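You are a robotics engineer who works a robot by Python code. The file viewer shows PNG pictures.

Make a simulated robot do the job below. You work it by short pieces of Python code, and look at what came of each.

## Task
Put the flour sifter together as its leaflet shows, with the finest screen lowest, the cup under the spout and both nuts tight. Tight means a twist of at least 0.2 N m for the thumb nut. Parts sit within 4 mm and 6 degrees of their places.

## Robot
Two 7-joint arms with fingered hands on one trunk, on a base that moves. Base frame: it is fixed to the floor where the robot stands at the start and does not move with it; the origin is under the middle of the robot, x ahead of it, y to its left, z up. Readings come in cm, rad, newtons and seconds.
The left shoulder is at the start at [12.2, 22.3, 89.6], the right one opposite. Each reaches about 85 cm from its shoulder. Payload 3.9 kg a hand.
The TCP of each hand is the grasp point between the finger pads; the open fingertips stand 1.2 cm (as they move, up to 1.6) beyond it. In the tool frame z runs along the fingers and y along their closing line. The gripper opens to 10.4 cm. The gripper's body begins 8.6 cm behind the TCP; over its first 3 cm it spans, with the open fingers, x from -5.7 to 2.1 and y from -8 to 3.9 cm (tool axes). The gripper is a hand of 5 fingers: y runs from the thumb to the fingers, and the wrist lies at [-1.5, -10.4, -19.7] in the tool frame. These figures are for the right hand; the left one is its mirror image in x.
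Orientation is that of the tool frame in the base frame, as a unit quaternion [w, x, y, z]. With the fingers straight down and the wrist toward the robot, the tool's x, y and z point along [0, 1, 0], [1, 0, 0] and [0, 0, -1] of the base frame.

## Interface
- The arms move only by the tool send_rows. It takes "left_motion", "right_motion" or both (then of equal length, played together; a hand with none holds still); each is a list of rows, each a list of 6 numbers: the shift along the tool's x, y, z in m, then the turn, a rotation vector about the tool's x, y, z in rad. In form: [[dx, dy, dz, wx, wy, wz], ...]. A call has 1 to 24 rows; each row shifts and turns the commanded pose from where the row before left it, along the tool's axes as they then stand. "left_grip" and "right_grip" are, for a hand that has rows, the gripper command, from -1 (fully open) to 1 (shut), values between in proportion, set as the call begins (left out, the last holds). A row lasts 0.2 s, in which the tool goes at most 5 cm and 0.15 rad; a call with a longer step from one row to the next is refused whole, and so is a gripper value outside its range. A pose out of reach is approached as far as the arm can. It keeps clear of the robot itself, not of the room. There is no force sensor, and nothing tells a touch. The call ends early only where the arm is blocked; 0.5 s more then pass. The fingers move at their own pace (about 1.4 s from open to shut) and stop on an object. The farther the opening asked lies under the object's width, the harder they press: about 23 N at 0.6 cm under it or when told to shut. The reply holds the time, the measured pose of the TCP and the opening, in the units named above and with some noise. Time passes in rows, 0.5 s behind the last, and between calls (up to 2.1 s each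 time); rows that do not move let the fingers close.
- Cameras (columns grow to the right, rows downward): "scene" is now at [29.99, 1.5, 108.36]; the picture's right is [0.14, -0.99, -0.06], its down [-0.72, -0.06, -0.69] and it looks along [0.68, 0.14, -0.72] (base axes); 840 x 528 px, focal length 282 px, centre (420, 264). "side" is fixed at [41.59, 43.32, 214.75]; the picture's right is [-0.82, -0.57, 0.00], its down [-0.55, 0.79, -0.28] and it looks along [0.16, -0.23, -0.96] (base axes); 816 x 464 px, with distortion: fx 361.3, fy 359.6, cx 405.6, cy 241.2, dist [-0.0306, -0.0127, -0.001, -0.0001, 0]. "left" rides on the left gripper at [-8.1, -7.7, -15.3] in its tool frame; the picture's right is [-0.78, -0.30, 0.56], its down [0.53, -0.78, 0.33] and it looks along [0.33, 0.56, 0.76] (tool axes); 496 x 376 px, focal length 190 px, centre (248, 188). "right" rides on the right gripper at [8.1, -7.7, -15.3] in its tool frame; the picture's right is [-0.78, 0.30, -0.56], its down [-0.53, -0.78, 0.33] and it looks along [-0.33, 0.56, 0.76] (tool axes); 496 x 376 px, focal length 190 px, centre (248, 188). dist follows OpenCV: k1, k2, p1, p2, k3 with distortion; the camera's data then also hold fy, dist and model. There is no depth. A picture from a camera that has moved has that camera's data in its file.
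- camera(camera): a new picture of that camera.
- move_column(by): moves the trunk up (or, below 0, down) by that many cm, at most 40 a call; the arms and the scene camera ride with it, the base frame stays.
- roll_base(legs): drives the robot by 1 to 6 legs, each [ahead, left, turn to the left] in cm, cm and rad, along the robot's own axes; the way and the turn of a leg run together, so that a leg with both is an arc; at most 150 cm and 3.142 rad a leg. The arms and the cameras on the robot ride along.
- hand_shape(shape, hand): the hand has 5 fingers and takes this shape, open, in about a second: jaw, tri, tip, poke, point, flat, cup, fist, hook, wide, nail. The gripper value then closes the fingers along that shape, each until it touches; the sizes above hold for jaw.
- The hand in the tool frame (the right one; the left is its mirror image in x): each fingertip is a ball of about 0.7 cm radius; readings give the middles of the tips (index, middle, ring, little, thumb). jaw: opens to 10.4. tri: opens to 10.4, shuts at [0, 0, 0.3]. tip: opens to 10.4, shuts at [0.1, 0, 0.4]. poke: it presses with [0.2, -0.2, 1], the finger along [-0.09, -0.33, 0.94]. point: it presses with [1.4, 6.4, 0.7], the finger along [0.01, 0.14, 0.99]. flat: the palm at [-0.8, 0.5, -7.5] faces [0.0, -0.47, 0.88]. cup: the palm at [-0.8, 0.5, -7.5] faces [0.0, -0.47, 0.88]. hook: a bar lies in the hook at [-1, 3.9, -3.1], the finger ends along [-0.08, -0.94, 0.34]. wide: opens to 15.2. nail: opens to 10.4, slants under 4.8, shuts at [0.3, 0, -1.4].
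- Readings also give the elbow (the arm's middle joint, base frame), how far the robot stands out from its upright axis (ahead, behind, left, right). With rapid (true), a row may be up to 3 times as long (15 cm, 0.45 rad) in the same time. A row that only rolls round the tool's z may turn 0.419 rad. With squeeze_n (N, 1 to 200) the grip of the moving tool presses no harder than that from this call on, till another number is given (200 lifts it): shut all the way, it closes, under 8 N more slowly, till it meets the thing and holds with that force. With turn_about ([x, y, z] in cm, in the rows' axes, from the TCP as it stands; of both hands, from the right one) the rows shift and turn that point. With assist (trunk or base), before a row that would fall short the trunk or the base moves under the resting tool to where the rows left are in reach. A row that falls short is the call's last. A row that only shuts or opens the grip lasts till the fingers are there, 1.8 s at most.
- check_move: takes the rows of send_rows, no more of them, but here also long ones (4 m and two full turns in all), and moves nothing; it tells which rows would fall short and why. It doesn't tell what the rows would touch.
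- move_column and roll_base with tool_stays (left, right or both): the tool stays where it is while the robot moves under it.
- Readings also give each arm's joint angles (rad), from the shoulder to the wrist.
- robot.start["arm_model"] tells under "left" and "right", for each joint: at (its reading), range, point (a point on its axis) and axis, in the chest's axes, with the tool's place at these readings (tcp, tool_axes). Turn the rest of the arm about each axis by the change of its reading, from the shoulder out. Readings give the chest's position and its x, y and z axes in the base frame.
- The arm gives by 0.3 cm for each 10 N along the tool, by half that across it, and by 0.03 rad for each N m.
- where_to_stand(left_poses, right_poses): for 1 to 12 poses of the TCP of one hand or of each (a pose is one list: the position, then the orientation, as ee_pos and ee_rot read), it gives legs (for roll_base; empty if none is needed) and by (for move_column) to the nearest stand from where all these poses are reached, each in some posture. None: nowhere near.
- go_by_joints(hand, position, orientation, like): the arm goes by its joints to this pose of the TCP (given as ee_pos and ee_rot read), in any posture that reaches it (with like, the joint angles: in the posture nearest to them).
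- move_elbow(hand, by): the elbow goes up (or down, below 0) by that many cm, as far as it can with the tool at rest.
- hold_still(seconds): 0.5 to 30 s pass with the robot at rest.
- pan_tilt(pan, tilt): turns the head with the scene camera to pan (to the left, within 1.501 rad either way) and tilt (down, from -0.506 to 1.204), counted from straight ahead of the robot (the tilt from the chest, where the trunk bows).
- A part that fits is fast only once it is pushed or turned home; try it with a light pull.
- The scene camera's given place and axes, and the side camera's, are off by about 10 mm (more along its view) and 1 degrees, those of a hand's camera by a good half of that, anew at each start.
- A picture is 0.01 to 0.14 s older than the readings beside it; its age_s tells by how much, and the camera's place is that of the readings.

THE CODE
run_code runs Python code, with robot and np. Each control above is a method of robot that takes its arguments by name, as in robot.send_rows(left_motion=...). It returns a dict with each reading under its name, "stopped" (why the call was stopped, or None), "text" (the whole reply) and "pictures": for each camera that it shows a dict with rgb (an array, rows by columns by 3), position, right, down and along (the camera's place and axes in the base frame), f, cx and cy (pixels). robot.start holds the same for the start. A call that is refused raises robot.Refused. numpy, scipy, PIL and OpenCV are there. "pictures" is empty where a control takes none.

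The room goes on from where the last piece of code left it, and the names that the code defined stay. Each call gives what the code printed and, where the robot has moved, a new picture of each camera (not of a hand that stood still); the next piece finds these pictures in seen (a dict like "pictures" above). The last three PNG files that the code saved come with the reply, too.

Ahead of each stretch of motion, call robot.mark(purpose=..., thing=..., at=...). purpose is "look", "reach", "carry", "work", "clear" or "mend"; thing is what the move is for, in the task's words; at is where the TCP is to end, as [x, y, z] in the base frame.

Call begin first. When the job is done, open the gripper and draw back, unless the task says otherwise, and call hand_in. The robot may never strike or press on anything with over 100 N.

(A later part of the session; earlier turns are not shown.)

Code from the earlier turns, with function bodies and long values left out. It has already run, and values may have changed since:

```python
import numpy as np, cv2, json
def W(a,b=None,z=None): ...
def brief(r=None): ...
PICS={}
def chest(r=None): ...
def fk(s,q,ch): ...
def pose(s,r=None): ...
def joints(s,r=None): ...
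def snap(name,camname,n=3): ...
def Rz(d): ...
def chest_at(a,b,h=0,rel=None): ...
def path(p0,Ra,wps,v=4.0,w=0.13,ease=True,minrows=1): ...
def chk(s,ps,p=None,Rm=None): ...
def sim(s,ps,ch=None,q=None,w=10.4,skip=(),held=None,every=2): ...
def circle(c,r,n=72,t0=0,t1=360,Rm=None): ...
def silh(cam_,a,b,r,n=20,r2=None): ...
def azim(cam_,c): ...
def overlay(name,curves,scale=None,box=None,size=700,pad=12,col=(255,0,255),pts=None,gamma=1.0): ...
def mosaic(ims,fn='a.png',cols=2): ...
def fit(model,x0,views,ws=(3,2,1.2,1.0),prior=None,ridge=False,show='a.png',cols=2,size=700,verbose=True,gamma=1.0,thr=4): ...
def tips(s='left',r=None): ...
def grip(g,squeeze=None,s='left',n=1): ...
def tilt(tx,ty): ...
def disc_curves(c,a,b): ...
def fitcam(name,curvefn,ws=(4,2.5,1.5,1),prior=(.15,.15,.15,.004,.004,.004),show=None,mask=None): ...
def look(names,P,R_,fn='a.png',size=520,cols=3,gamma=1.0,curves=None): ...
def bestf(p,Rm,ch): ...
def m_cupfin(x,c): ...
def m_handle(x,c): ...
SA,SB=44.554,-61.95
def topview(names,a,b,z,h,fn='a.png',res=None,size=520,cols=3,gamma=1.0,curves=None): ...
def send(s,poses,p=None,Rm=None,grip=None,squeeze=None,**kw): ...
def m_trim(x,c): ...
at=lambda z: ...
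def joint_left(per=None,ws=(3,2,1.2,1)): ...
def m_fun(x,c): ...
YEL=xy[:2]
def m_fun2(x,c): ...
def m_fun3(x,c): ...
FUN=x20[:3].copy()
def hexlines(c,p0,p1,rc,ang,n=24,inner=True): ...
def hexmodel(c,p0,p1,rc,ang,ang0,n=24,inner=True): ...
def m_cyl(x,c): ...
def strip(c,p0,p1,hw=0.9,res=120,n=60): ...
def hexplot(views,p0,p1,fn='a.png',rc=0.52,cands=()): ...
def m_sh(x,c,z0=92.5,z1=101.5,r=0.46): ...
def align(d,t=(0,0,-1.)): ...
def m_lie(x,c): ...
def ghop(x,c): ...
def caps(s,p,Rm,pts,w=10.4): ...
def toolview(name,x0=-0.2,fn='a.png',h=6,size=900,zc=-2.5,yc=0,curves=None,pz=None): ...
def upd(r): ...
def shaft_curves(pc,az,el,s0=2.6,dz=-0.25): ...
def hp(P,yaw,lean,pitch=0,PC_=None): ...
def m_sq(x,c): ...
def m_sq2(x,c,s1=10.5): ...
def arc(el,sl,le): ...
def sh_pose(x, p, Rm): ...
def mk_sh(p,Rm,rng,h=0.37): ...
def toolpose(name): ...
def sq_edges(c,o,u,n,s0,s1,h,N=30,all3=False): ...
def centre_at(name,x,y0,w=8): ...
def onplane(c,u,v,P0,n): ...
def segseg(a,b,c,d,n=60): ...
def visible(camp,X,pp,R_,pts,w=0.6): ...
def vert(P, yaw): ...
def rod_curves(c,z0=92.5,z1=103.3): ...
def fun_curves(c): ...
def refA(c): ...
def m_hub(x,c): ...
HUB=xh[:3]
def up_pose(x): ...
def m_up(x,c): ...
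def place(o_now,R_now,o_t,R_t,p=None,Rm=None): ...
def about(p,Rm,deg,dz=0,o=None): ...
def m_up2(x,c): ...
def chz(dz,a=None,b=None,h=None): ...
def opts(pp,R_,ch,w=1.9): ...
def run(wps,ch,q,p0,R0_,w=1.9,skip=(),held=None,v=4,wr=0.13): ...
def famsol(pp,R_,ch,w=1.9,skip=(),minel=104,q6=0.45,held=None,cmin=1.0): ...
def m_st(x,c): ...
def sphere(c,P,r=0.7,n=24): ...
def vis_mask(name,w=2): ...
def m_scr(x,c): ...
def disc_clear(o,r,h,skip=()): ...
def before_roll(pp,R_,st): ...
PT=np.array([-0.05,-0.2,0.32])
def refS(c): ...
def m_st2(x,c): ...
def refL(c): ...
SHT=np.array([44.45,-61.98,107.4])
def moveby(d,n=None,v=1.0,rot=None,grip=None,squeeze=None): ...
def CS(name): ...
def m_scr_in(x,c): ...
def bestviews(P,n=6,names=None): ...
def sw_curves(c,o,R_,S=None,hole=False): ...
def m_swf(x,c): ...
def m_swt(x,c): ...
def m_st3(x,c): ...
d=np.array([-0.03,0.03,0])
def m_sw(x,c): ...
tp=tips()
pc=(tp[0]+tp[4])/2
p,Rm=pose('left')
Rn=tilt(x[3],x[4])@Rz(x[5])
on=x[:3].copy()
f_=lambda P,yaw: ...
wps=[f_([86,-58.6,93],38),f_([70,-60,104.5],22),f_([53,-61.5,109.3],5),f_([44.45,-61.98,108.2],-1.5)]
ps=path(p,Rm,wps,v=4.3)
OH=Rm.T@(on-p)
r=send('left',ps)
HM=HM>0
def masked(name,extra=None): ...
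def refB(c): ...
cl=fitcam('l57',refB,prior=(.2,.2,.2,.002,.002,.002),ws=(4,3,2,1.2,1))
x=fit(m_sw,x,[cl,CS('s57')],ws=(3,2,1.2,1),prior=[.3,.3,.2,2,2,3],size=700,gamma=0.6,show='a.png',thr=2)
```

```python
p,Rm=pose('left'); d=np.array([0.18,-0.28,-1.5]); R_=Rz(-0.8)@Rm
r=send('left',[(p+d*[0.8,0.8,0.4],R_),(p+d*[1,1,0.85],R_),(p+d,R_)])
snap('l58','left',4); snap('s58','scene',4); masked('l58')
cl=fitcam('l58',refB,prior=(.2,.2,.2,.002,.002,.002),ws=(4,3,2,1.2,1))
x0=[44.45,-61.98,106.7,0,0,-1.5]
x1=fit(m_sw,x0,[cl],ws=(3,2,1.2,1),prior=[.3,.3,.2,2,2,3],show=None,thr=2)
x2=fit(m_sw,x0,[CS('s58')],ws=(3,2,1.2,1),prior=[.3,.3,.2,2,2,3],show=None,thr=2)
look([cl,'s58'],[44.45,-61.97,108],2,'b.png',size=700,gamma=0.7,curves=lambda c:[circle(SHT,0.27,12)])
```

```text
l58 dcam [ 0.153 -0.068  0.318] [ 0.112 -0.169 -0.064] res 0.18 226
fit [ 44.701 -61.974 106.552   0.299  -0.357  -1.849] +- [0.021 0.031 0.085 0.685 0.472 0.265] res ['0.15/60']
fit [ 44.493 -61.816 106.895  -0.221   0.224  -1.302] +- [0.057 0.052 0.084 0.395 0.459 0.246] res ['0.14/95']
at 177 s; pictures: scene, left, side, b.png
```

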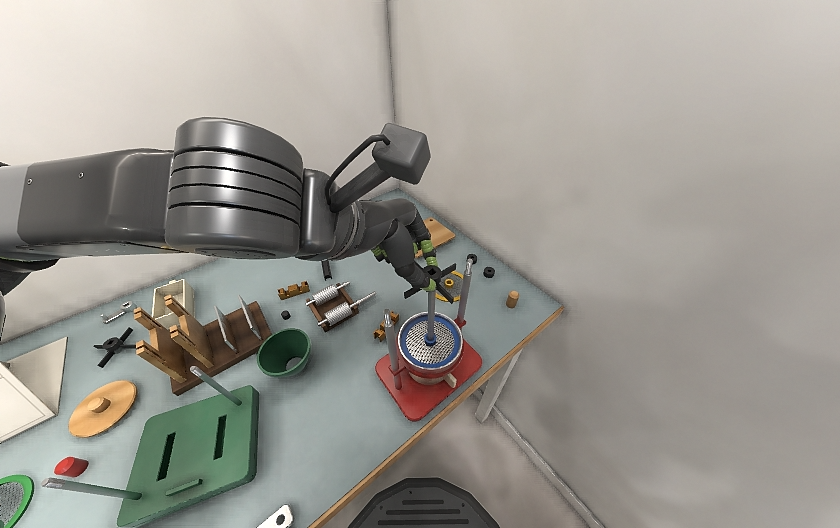

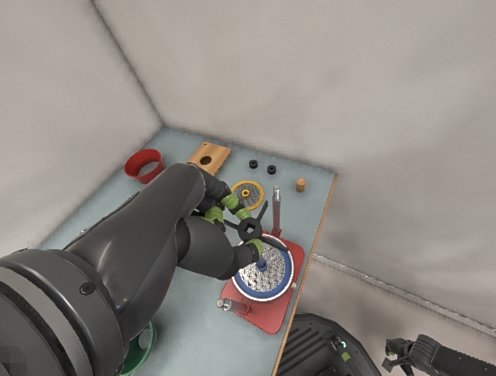

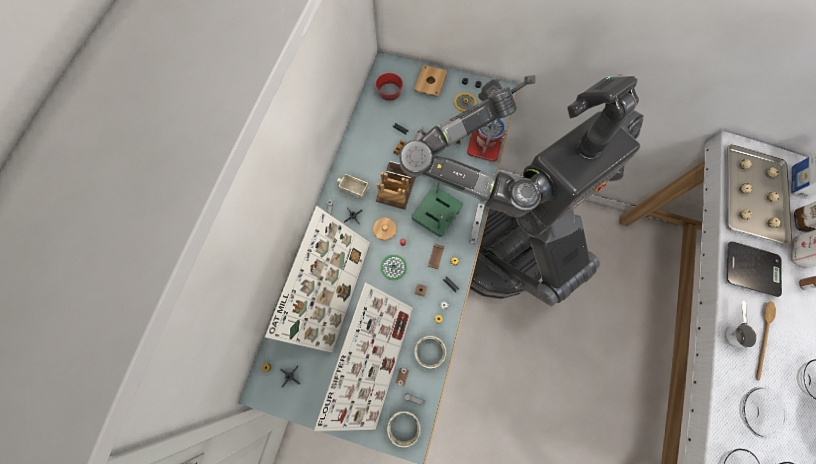

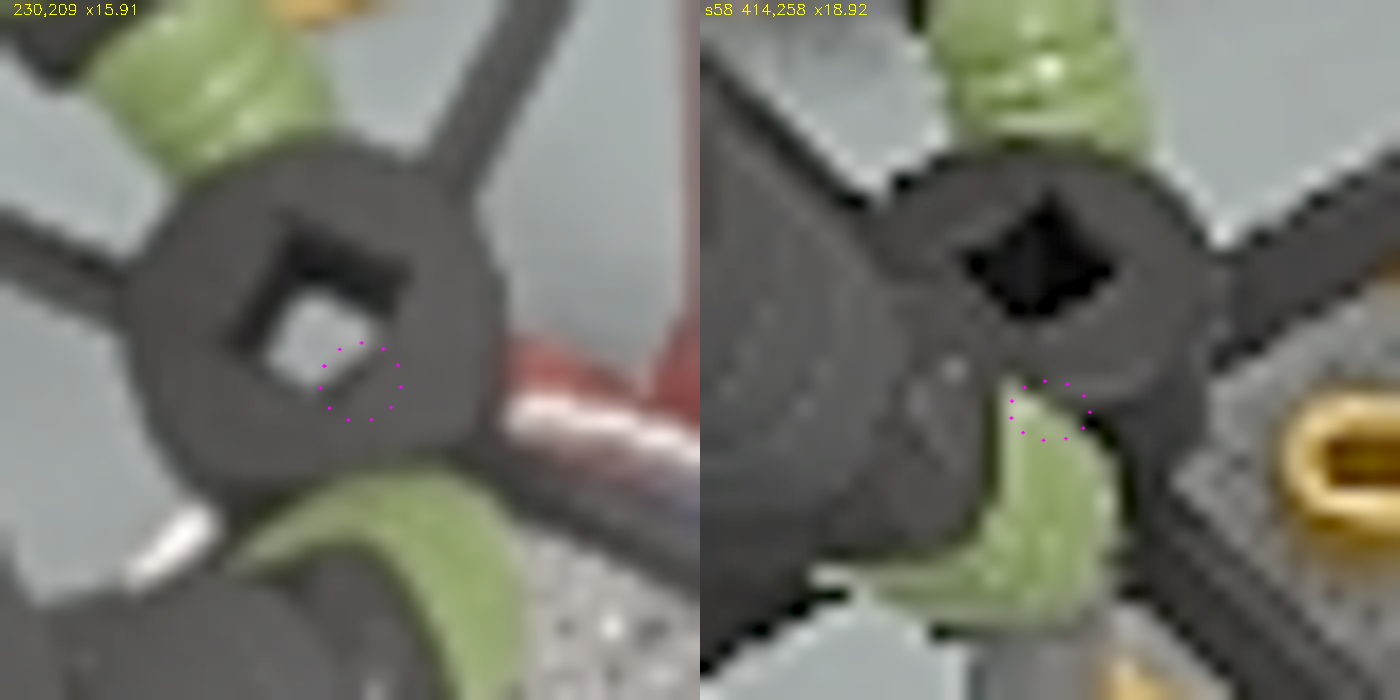

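```python
tp=tips(); print((tp[0]+tp[4])/2)
def m_rt(x,c):
    o=x[:3]; az=azim(c,o)
    return silh(c,o-[0,0,0.25],o-[0,0,2.0],x[3],10)+[circle(o-[0,0,0.05],x[3]-0.03,9,az+120,az+240)]+silh(c,np.r_[o[:2],103.3],np.r_[o[:2],99],0.59,14)
views=[CS('s46'),CS('s47'),CS('s55'),CS('s56'),CS('s36'),CS('s33')]
RT_L=fit(m_rt,[SA,SB+7,106.65,0.39],[views[i] for i in (0,2,5)],ws=(2,1.2,1),prior=[.1,.1,.3,.03],size=450,cols=3,show='a.png')
RT_R=fit(m_rt,[SA,SB-7,106.65,0.39],[views[i] for i in (0,2,5)],ws=(2,1.2,1),prior=[.1,.1,.3,.03],size=450,cols=3,show='b.png')
look([views[0],views[2],cl],SHT,1.5,'c.png',size=450,curves=lambda c:[circle(SHT,0.27,12)])
```

```text
[ 44.725 -61.805 108.044]
fit [ 44.561 -54.93  106.658   0.372] +- [0.019 0.013 0.034 0.007] res ['0.11/57', '0.29/55', '0.22/57']
fit [ 44.538 -68.956 106.613   0.383] +- [0.019 0.029 0.033 0.006] res ['0.06/55', '0.18/57', '0.28/53']
at 177 s; pictures: a.png, b.png, c.png
```

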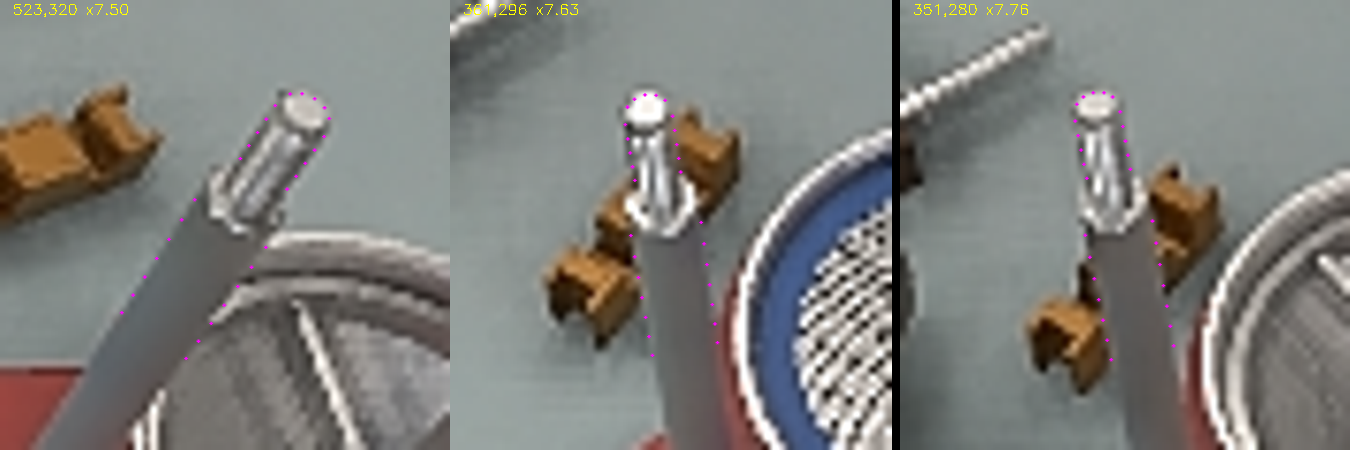

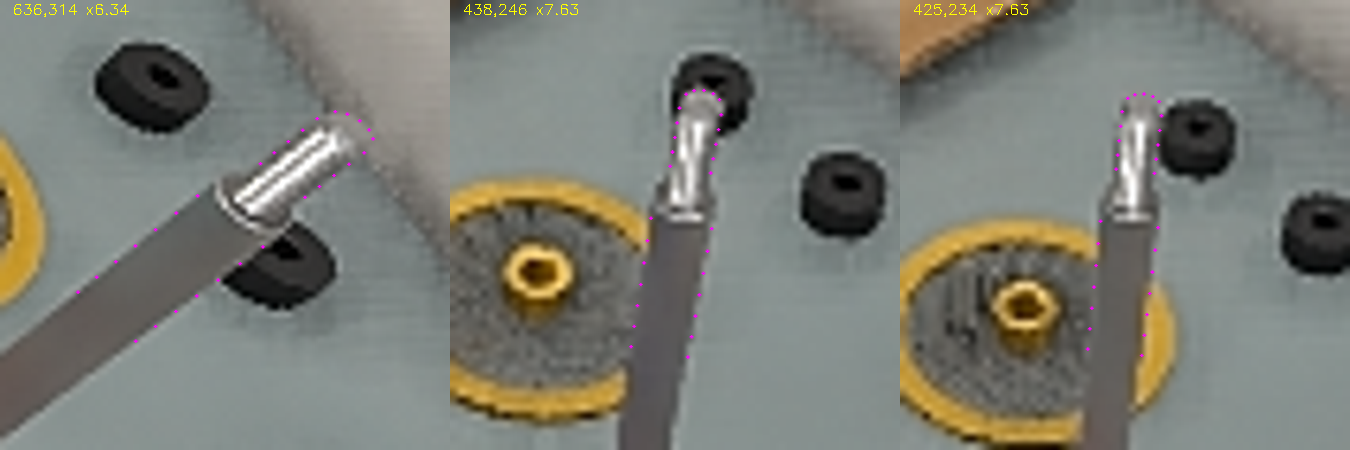

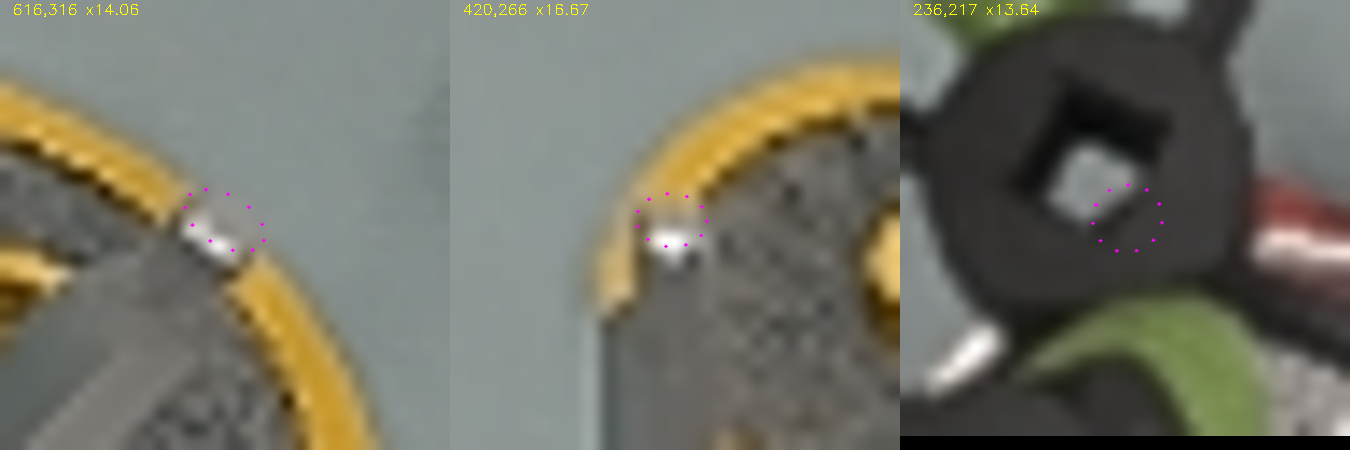

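```python
SHT=np.array([44.46,-61.98,107.3])
p,Rm=pose('left'); d=np.array([-0.22,0.0,0])
r=send('left',[(p+d,Rm),(p+d+[0,0,-0.1],Rm),(p+d+[0,0,-0.5],Rm),(p+d+[0,0,-0.9],Rm)])
tp=tips(); print((tp[0]+tp[4])/2,r['left_fingertips'])
snap('l59','left',4); snap('s59','scene',4); masked('l59')
cl=fitcam('l59',refB,prior=(.2,.2,.2,.002,.002,.002),ws=(4,3,2,1.2,1))
x0=[44.45,-61.98,105.68,0,0,-1.5]
x1=fit(m_sw,x0,[cl],ws=(3,2,1.2,1),prior=[.3,.3,.02,2,2,3],show=None,thr=2)
x2=fit(m_sw,x0,[CS('s59')],ws=(3,2,1.2,1),prior=[.3,.3,.02,2,2,3],show=None,thr=2)
look([cl,'s59'],[44.45,-61.97,107.5],2,'b.png',size=700,gamma=0.7,curves=lambda c:[circle(SHT,0.27,12)])
```

```text
[ 44.403 -61.856 107.014] [[0.02, 1.6, 0.33], [0.77, -0.27, -5.8], [2.46, -0.47, -6.5], [3.75, -0.61, -7.07], [-0.1, -1.87, 0.32]]
l59 dcam [ 0.087 -0.612 -0.529] [0.331 0.028 0.091] res 0.26 214
fit [ 44.631 -62.243 105.685   2.143  -1.249  -1.272] +- [0.017 0.029 0.02  0.945 0.462 0.369] res ['0.12/59']
fit [ 44.38  -62.061 105.683  -1.236   1.223  -2.024] +- [0.016 0.015 0.02  0.363 0.479 0.228] res ['0.11/100']
at 178 s; pictures: scene, left, side, b.png
```

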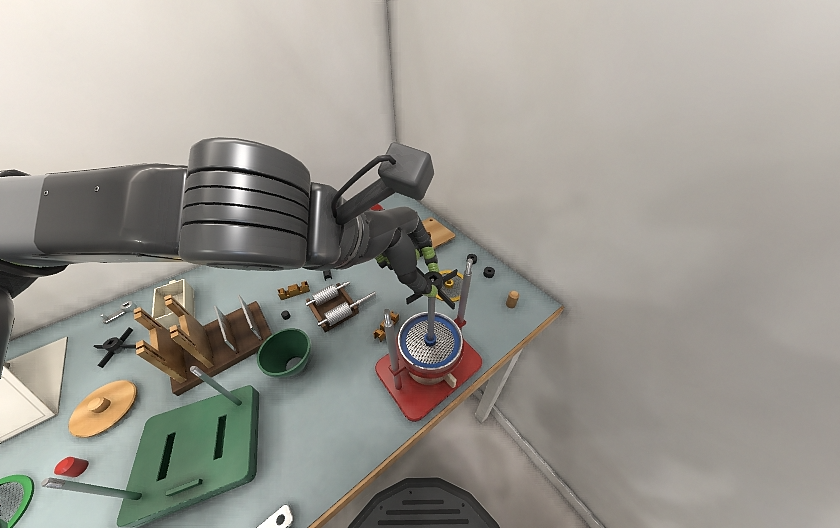

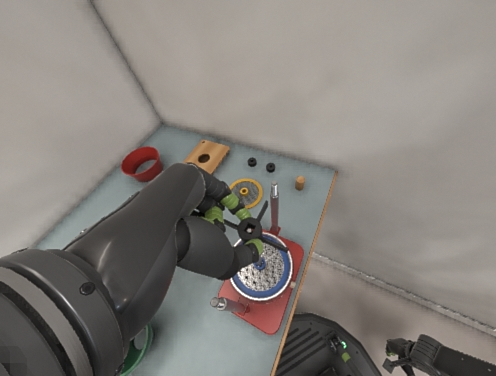

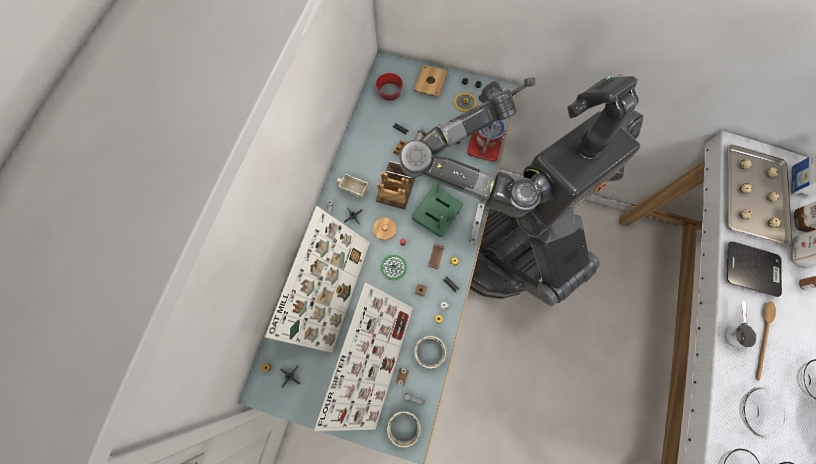

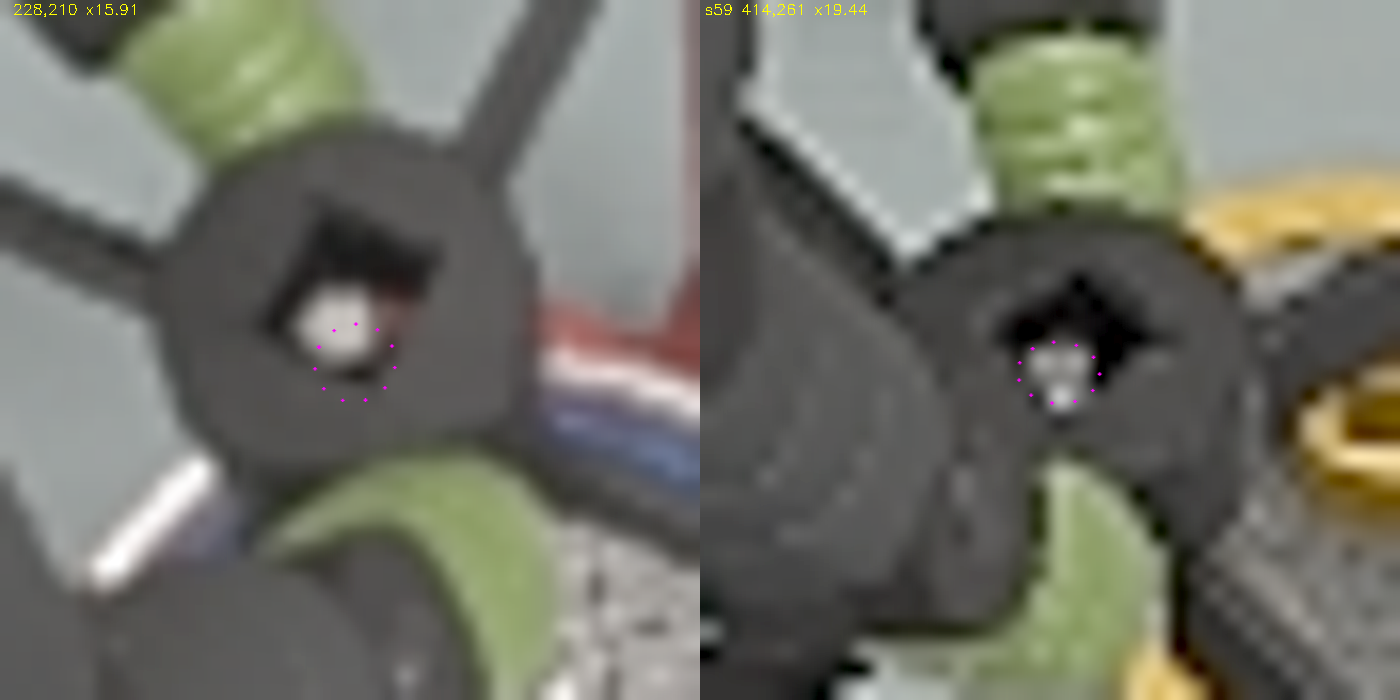

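```python
p,Rm=pose('left'); d=np.array([0.08,0.08,0])
r=send('left',[(p+d,Rm),(p+d+[0,0,-0.25],Rm),(p+d+[0,0,-0.6],Rm),(p+d+[0,0,-1.0],Rm)])
tp=tips(); print((tp[0]+tp[4])/2,r['left_fingertips'])
snap('l60','left',4); snap('s60','scene',4)
x2=fit(m_sw,[44.45,-61.98,104.65,0,0,-1.5],[CS('s60')],ws=(3,2,1.2,1),prior=[.1,.1,.3,2,2,3],show=None,thr=2)
look(['l60','s60'],[44.45,-61.97,106.5],2,'b.png',size=700,gamma=0.7)
```

```text
[ 44.517 -61.831 106.184] [[0.02, 1.6, 0.33], [0.77, -0.27, -5.8], [2.46, -0.47, -6.5], [3.75, -0.61, -7.07], [-0.1, -1.87, 0.32]]
fit [ 44.428 -61.964 104.826  -0.484   0.149  -1.641] +- [0.048 0.044 0.077 0.391 0.481 0.228] res ['0.16/102']
at 179 s; pictures: scene, left, side, b.png
```

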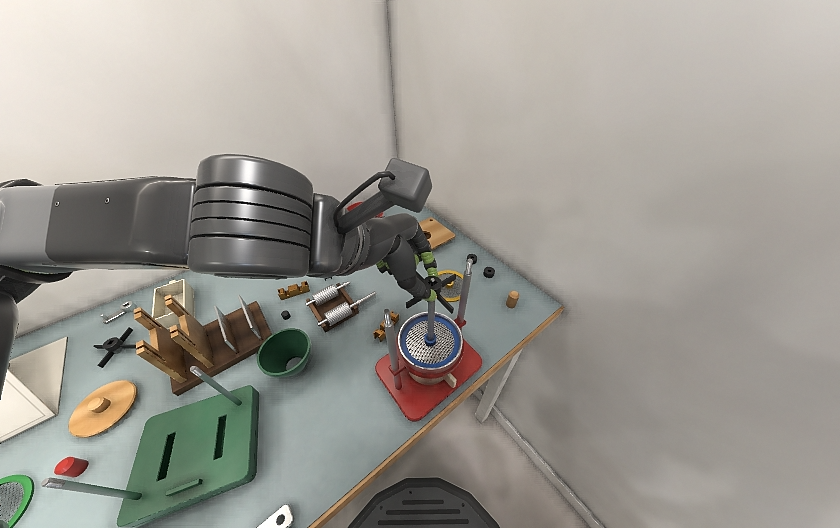

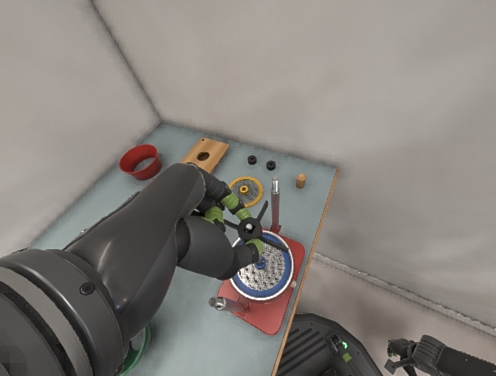

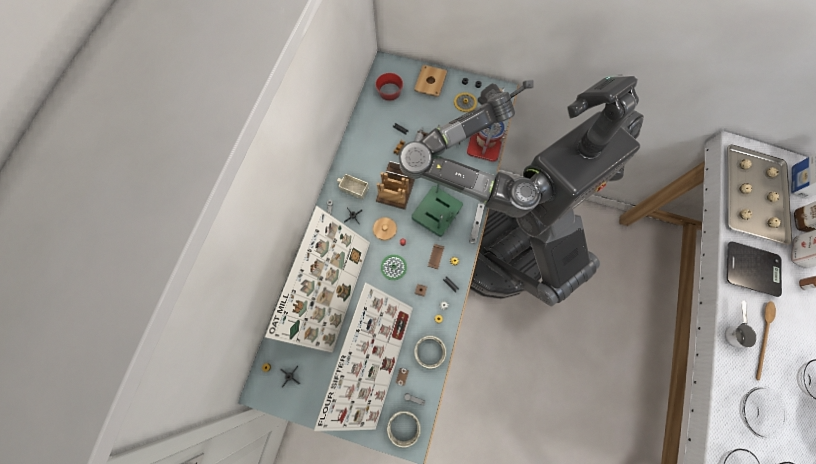

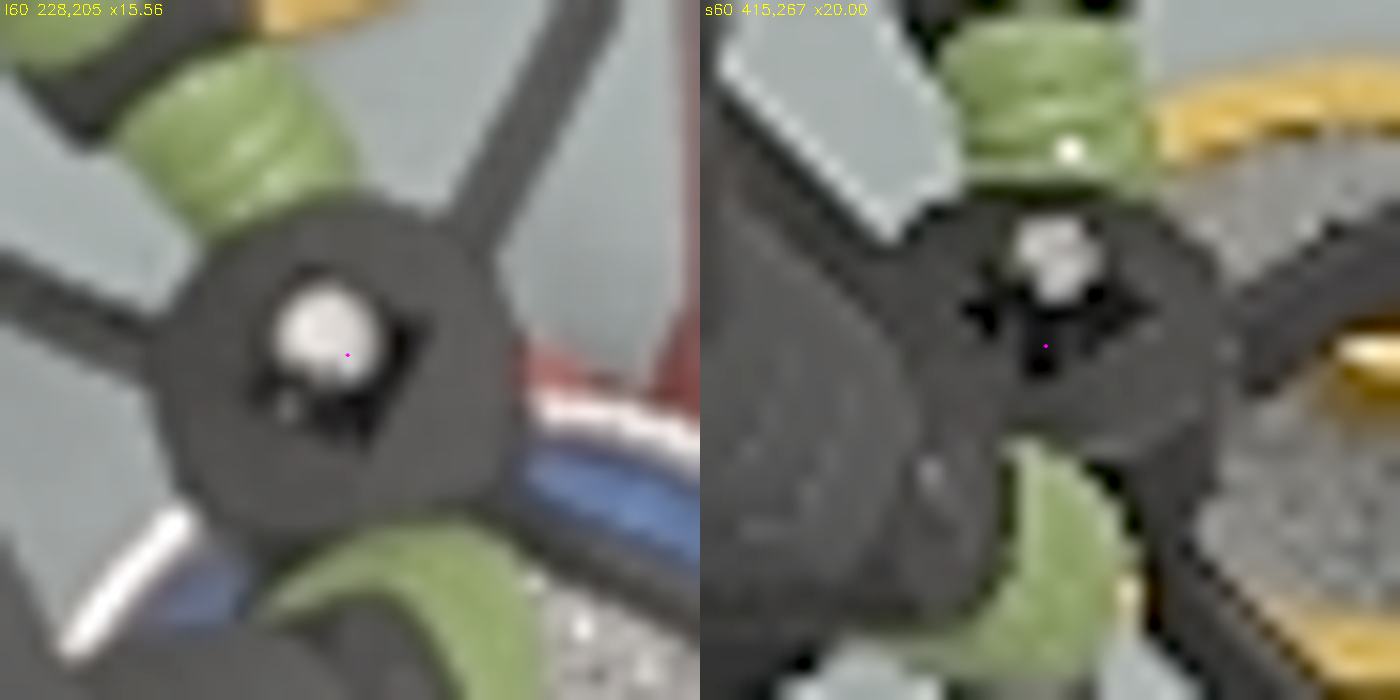

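```python
p,Rm=pose('left'); o=p+Rm@np.array([-0.04,-0.13,0.32])
ps=[about(p,Rm,d,z,o) for d,z in((-4,-0.3),(-11,-0.7),(-19,-1.1),(-27,-1.6),(-35,-2.3),(-41,-3.2),(-43,-4.3),(-43,-5.3))]
sim('left',ps,w=2.5,skip=('shaft',),every=1); print(chk('left',ps))
r=send('left',ps); brief(); print(r['left_fingertips'])
snap('l61','left',3); snap('s61','scene',4)
x2=fit(m_sw,[44.45,-61.98,99.5,0,0,-44.5],[CS('s61')],ws=(3,2,1.2,1),prior=[.3,.3,.05,2,2,3],show=None,thr=2)
look(['l61','s61'],[44.45,-61.97,101],8,'b.png',size=750,gamma=0.8)
```

```text
0 [ 45. -62. 106.] [ 1.69  0.68 -1.35  2.34 -1.98  1.22 -1.45]  el [ 66. -24. 118.] 3.2 thumb-rodL
1 [ 45. -62. 106.] [ 1.67  0.71 -1.35  2.3  -1.91  1.13 -1.63]  el [ 66. -23. 117.] 3.0 thumb-rodL
2 [ 45. -62. 105.] [ 1.64  0.73 -1.35  2.24 -1.8   1.04 -1.85]  el [ 66. -22. 116.] 2.9 thumb-rodL
3 [ 45. -62. 105.] [ 1.62  0.73 -1.35  2.18 -1.67  0.98 -2.09]  el [ 66. -22. 116.] 2.9 thumb-rodL
4 [ 45. -62. 104.] [ 1.59  0.72 -1.35  2.11 -1.54  0.96 -2.33]  el [ 66. -23. 115.] 2.9 thumb-rodL
5 [ 45. -62. 103.] [ 1.56  0.7  -1.34  2.06 -1.45  0.96 -2.51]  el [ 66. -23. 114.] 3.1 thumb-rodL
6 [ 45. -62. 102.] [ 1.53  0.7  -1.35  2.04 -1.44  0.96 -2.57]  el [ 66. -23. 113.] 3.0 index-rodR
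7 [ 45. -62. 101.] [ 1.51  0.7  -1.36  2.04 -1.46  0.94 -2.58]  el [ 66. -23. 113.] 3.0 index-rodR
every row is in reach
t 181.4 robot a,b [ 17.789 -39.174] h -0.327 trunk [-27.0, 12.2] out [44.2, 38.4, 48.9, 40.5] head [-0.002, 0.749]
  left T [ 44.679 -61.972 101.   ] w 2.25 tip q [1.499, 0.705, -1.353, 2.058, -1.473, 0.939, -2.567] elbowT [ 65.518 -23.386 112.16 ]
  right T [ -3.462 -60.266  34.57 ] w 10.37 jaw q [-0.232, 0.372, -0.639, 0.745, 0.436, -0.476, 0.569] elbowT [ -6.293 -62.887  85.03 ]
[[0.02, 1.6, 0.33], [0.77, -0.27, -5.8], [2.46, -0.47, -6.5], [3.75, -0.61, -7.07], [-0.1, -1.87, 0.32]]
fit [ 44.218 -61.993  99.488  -1.296   2.599 -46.343] +- [0.028 0.026 0.048 0.82  0.677 0.162] res ['0.21/100']
at 181 s; pictures: scene, left, side, b.png
```

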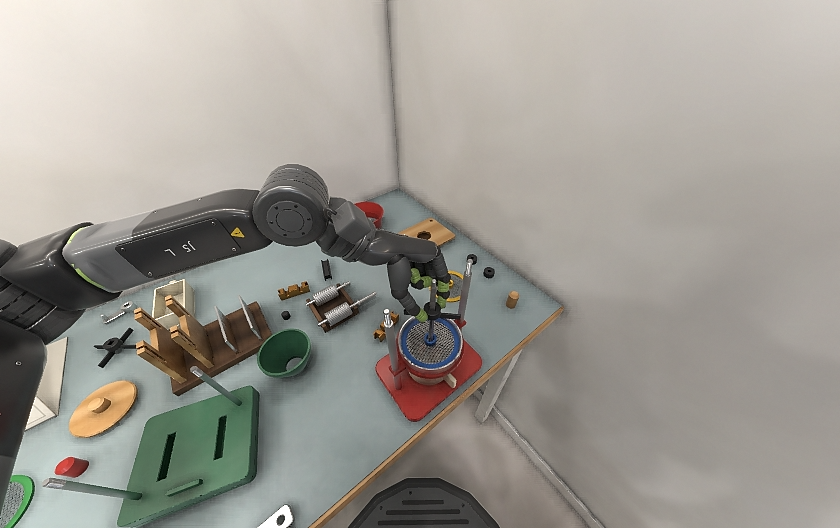

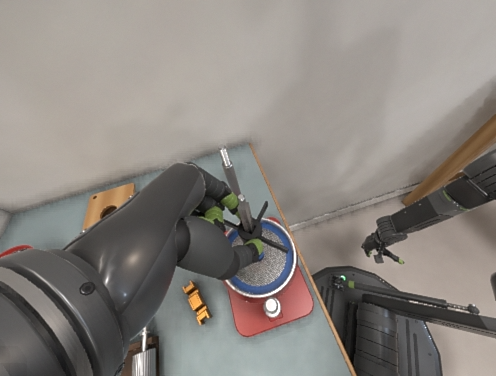

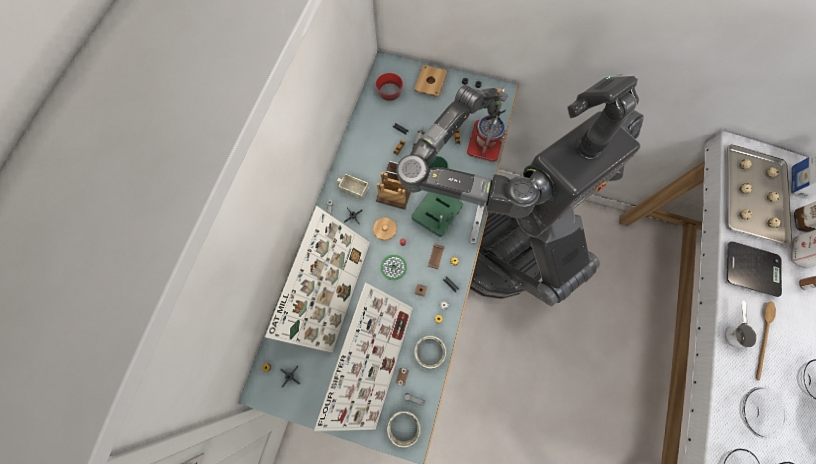

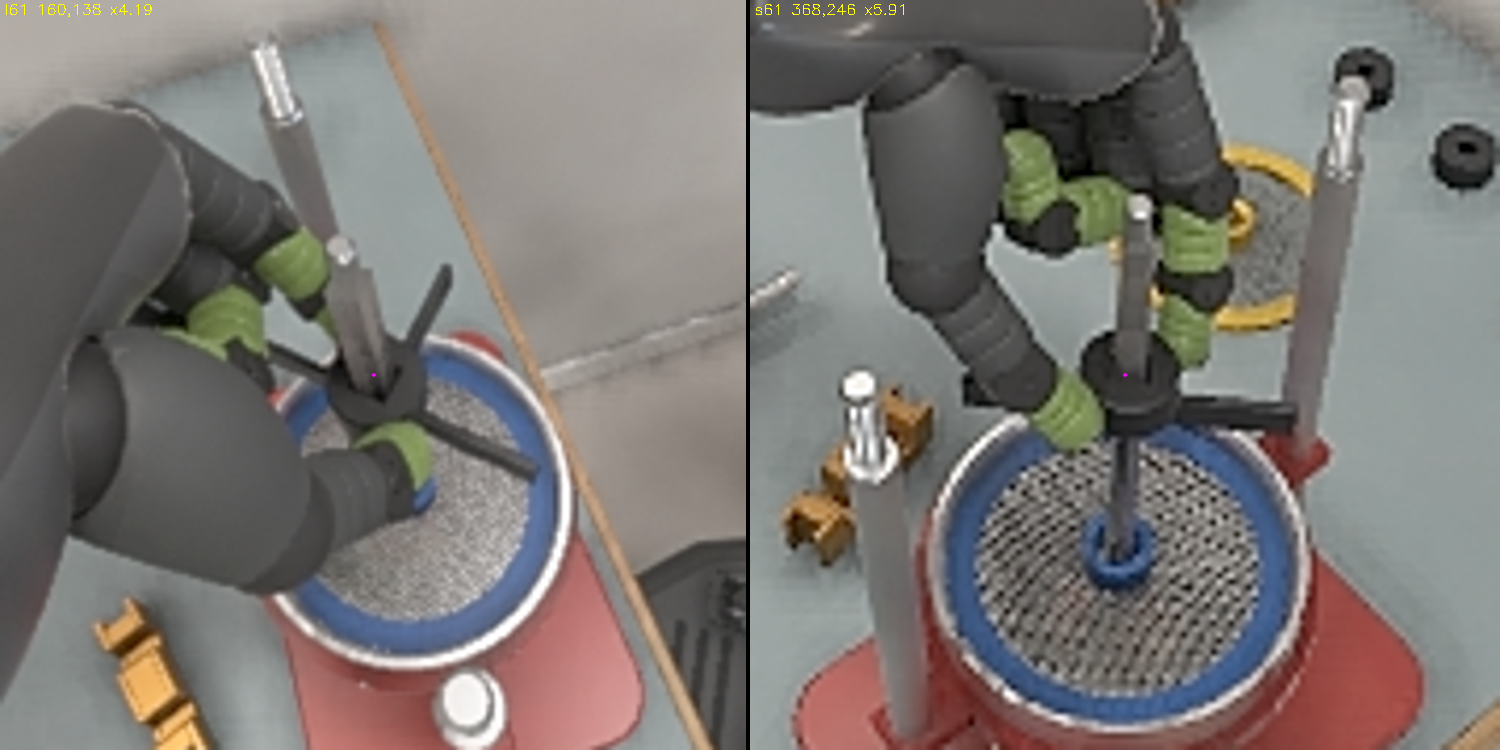

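```python
p,Rm=pose('left'); d=np.array([0.03,0.07,-7.25])
ps=path(p,Rm,[(p+d,Rm)],v=1.5)
r=send('left',ps); brief(); print(r['left_fingertips']); tp=tips(); print((tp[0]+tp[4])/2)
snap('l62','left',3); snap('s62','scene',4)
look(['l62','s62'],[44.45,-61.97,94],7,'b.png',size=750,gamma=0.8)
```

```text
t 182.9 robot a,b [ 17.789 -39.174] h -0.327 trunk [-27.0, 12.2] out [44.2, 38.4, 49.0, 40.4] head [-0.002, 0.749]
  left T [ 44.824 -61.915  93.88 ] w 2.29 tip q [1.372, 0.719, -1.445, 2.046, -1.6, 0.826, -2.625] elbowT [ 65.593 -22.59  109.41 ]
  right T [ -3.481 -60.26   34.58 ] w 10.37 jaw q [-0.229, 0.37, -0.641, 0.738, 0.44, -0.473, 0.565] elbowT [ -5.974 -62.656  85.33 ]
[[-0.08, 1.58, 0.29], [0.77, -0.27, -5.8], [2.46, -0.47, -6.5], [3.75, -0.61, -7.07], [-0.1, -1.87, 0.32]]
[ 44.596 -61.777  93.654]
at 183 s; pictures: scene, left, side, b.png
```

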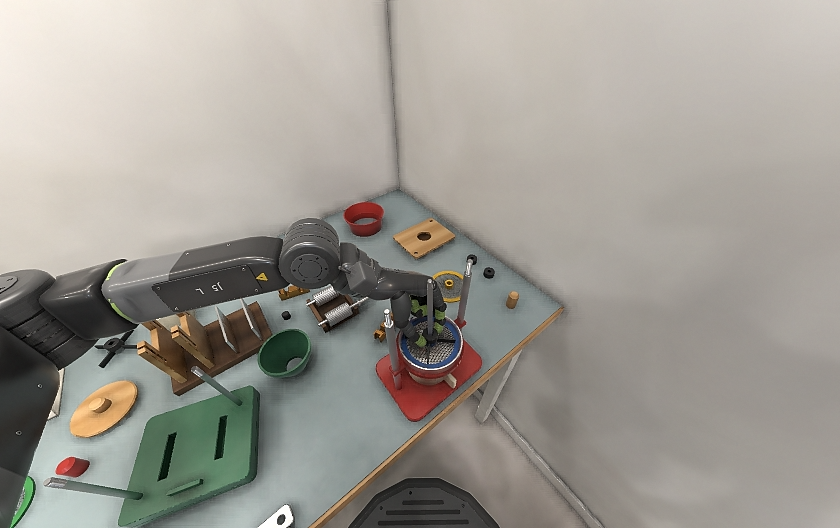

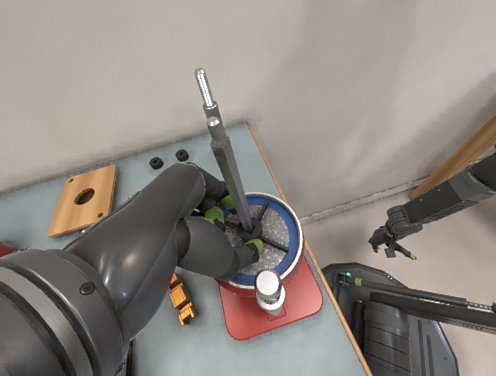

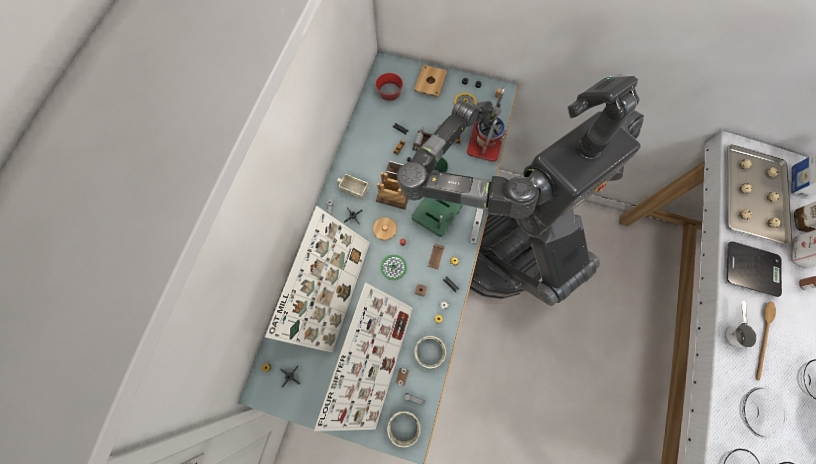

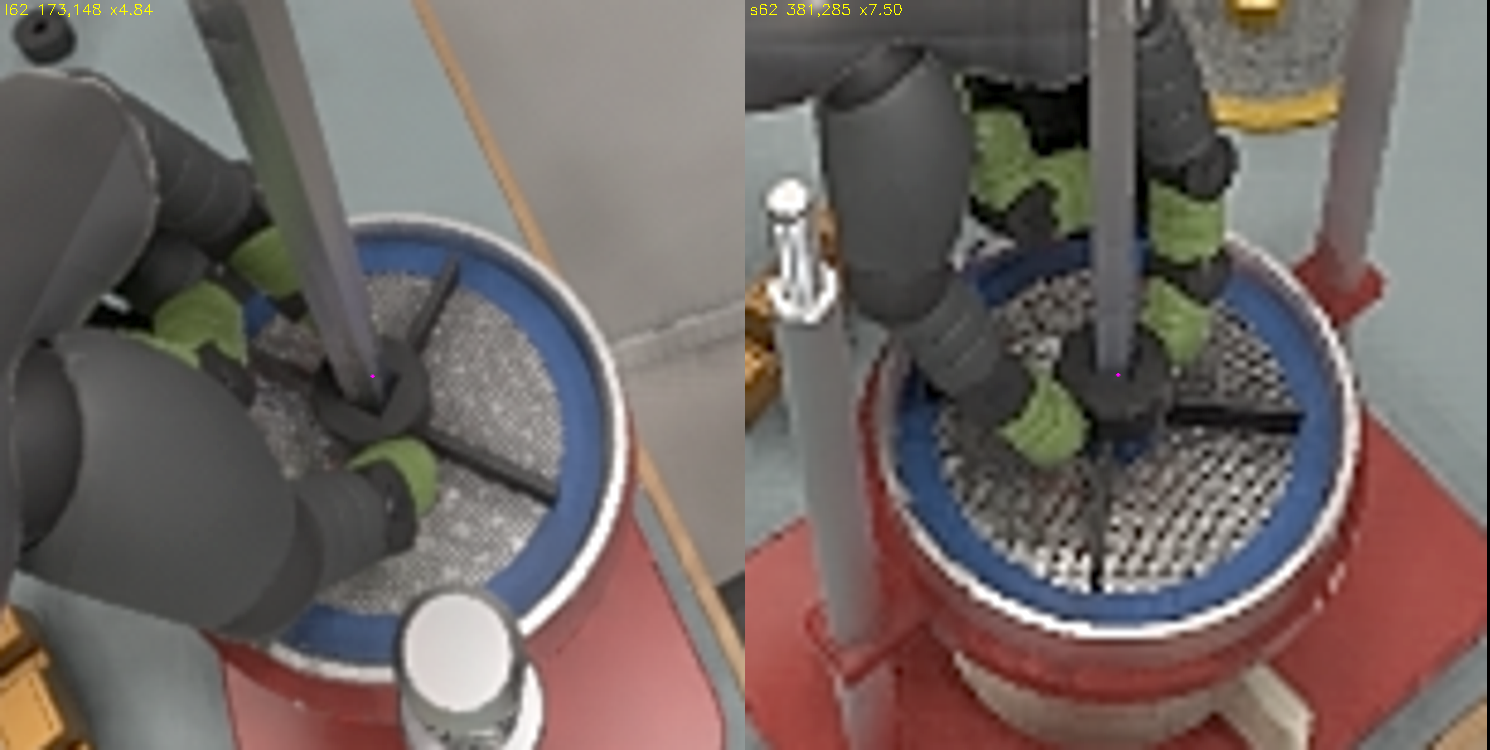

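```python
RING1=np.array([45.07,26.07]); RING2=np.array([46.95,51.68])
def wallpose(cen,ztop,yaw,pitch=0,r=5.11,depth=0.5,lean=0):
    d=Rz(yaw)[:,0]; return hp(np.r_[cen[:2],ztop-depth]-r*d,yaw,lean,pitch,PT)
p,Rm=pose('left'); q0=joints('left')
carry=wallpose(HUB,114,10,5)
wps=[hp([45.3,-62,97],-89,29,0,PT),hp([46.5,-62,104],-87,29,0,PT),hp([46.5,-61.5,111],-70,24,0,PT),hp([42.5,-61.5,113.5],-30,12,0,PT),carry]
ps=path(p,Rm,wps,v=4.3,w=0.14); q=sim('left',ps,w=3.5); print(chk('left',ps))
ch=chest(); print('place'); sim('left',path(*carry,[wallpose(HUB,96.1,10,8)]),ch,q,w=0.5)
S1=(10,18,0.25); ch=chest_at(*S1); t_,R_,pts,_=fk('left',q,ch); print(t_,np.degrees(np.arctan2(R_[1,1],R_[0,1])))
sim('left',path(t_,R_,[wallpose(RING1,90,60),wallpose(RING1,86.22,60)]),ch,q,w=2.5)
```

```text
0 [ 45. -62.  96.] [ 1.41  0.71 -1.42  2.02 -1.54  0.87 -2.63]  el [ 65. -23. 110.] 0.8 thumb-shaft
2 [ 47. -62. 104.] [ 1.56  0.71 -1.32  1.99 -1.39  0.99 -2.58]  el [ 66. -23. 114.] 1.4 thumb-shaft
4 [ 47. -62. 111.] [ 1.78  0.72 -1.32  2.09 -1.51  1.09 -2.16]  el [ 65. -22. 120.] 2.8 thumb-shaft
6 [ 46. -62. 113.] [ 1.94  0.65 -1.36  2.16 -1.63  1.24 -1.77]  el [ 64. -24. 124.] 4.0 thumb-shaft
8 [ 44. -62. 113.] [ 2.08  0.51 -1.4   2.18 -1.67  1.44 -1.41]  el [ 62. -28. 129.] 4.7 index-shaft
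10 [ 43. -62. 114.] [ 2.19  0.33 -1.44  2.14 -1.61  1.63 -1.1 ]  el [ 59. -32. 133.] 4.8 index-shaft
12 [ 41. -62. 114.] [ 2.27  0.16 -1.49  2.02 -1.5   1.79 -0.88]  el [ 55. -36. 135.] 4.9 index-shaft
14 [ 40. -62. 114.] [ 2.32 -0.01 -1.54  1.85 -1.37  1.92 -0.71]  el [ 51. -40. 137.] 5.2 index-shaft
16 [ 40. -63. 114.] [ 2.34 -0.12 -1.59  1.71 -1.27  2.01 -0.62]  el [ 49. -42. 137.] 5.6 index-shaft
every row is in reach
place
0 [ 40. -63. 112.] [ 2.32 -0.13 -1.62  1.74 -1.28  1.98 -0.58]  el [ 49. -43. 136.] 4.6 index-shaft
2 [ 40. -63. 105.] [ 2.22 -0.19 -1.73  1.82 -1.35  1.89 -0.45]  el [ 49. -45. 133.] 1.6 index-shaft
4 [ 40. -63.  98.] [ 2.12 -0.27 -1.86  1.85 -1.44  1.8  -0.34]  el [ 48. -48. 130.] 1.2 palmI-shaft
5 [ 40. -63.  96.] [ 2.09 -0.29 -1.9   1.85 -1.46  1.78 -0.31]  el [ 48. -49. 129.] 1.2 palmI-shaft
[ 42.042  20.348 113.836] 61.45180148119208
0 [ 42.  21. 112.] [ 2.31 -0.11 -1.62  1.75 -1.29  1.97 -0.58]  el [ 32.  40. 136.] 23.5 index-leafA
2 [ 42.  21. 104.] [ 2.19 -0.12 -1.73  1.86 -1.38  1.84 -0.47]  el [ 35.  41. 132.] 19.3 index-leafA
4 [43. 22. 96.] [ 2.05 -0.15 -1.87  1.91 -1.51  1.72 -0.37]  el [ 37.  40. 128.] 15.2 index-leafA
6 [43. 22. 88.] [ 1.91 -0.21 -2.03  1.89 -1.64  1.62 -0.3 ]  el [ 38.  39. 124.] 10.8 palmI-table
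7 [43. 22. 86.] [ 1.88 -0.22 -2.07  1.87 -1.67  1.6  -0.28]  el [ 39.  39. 122.] 9.0 palmI-table
at 183 s; pictures: scene, side
```

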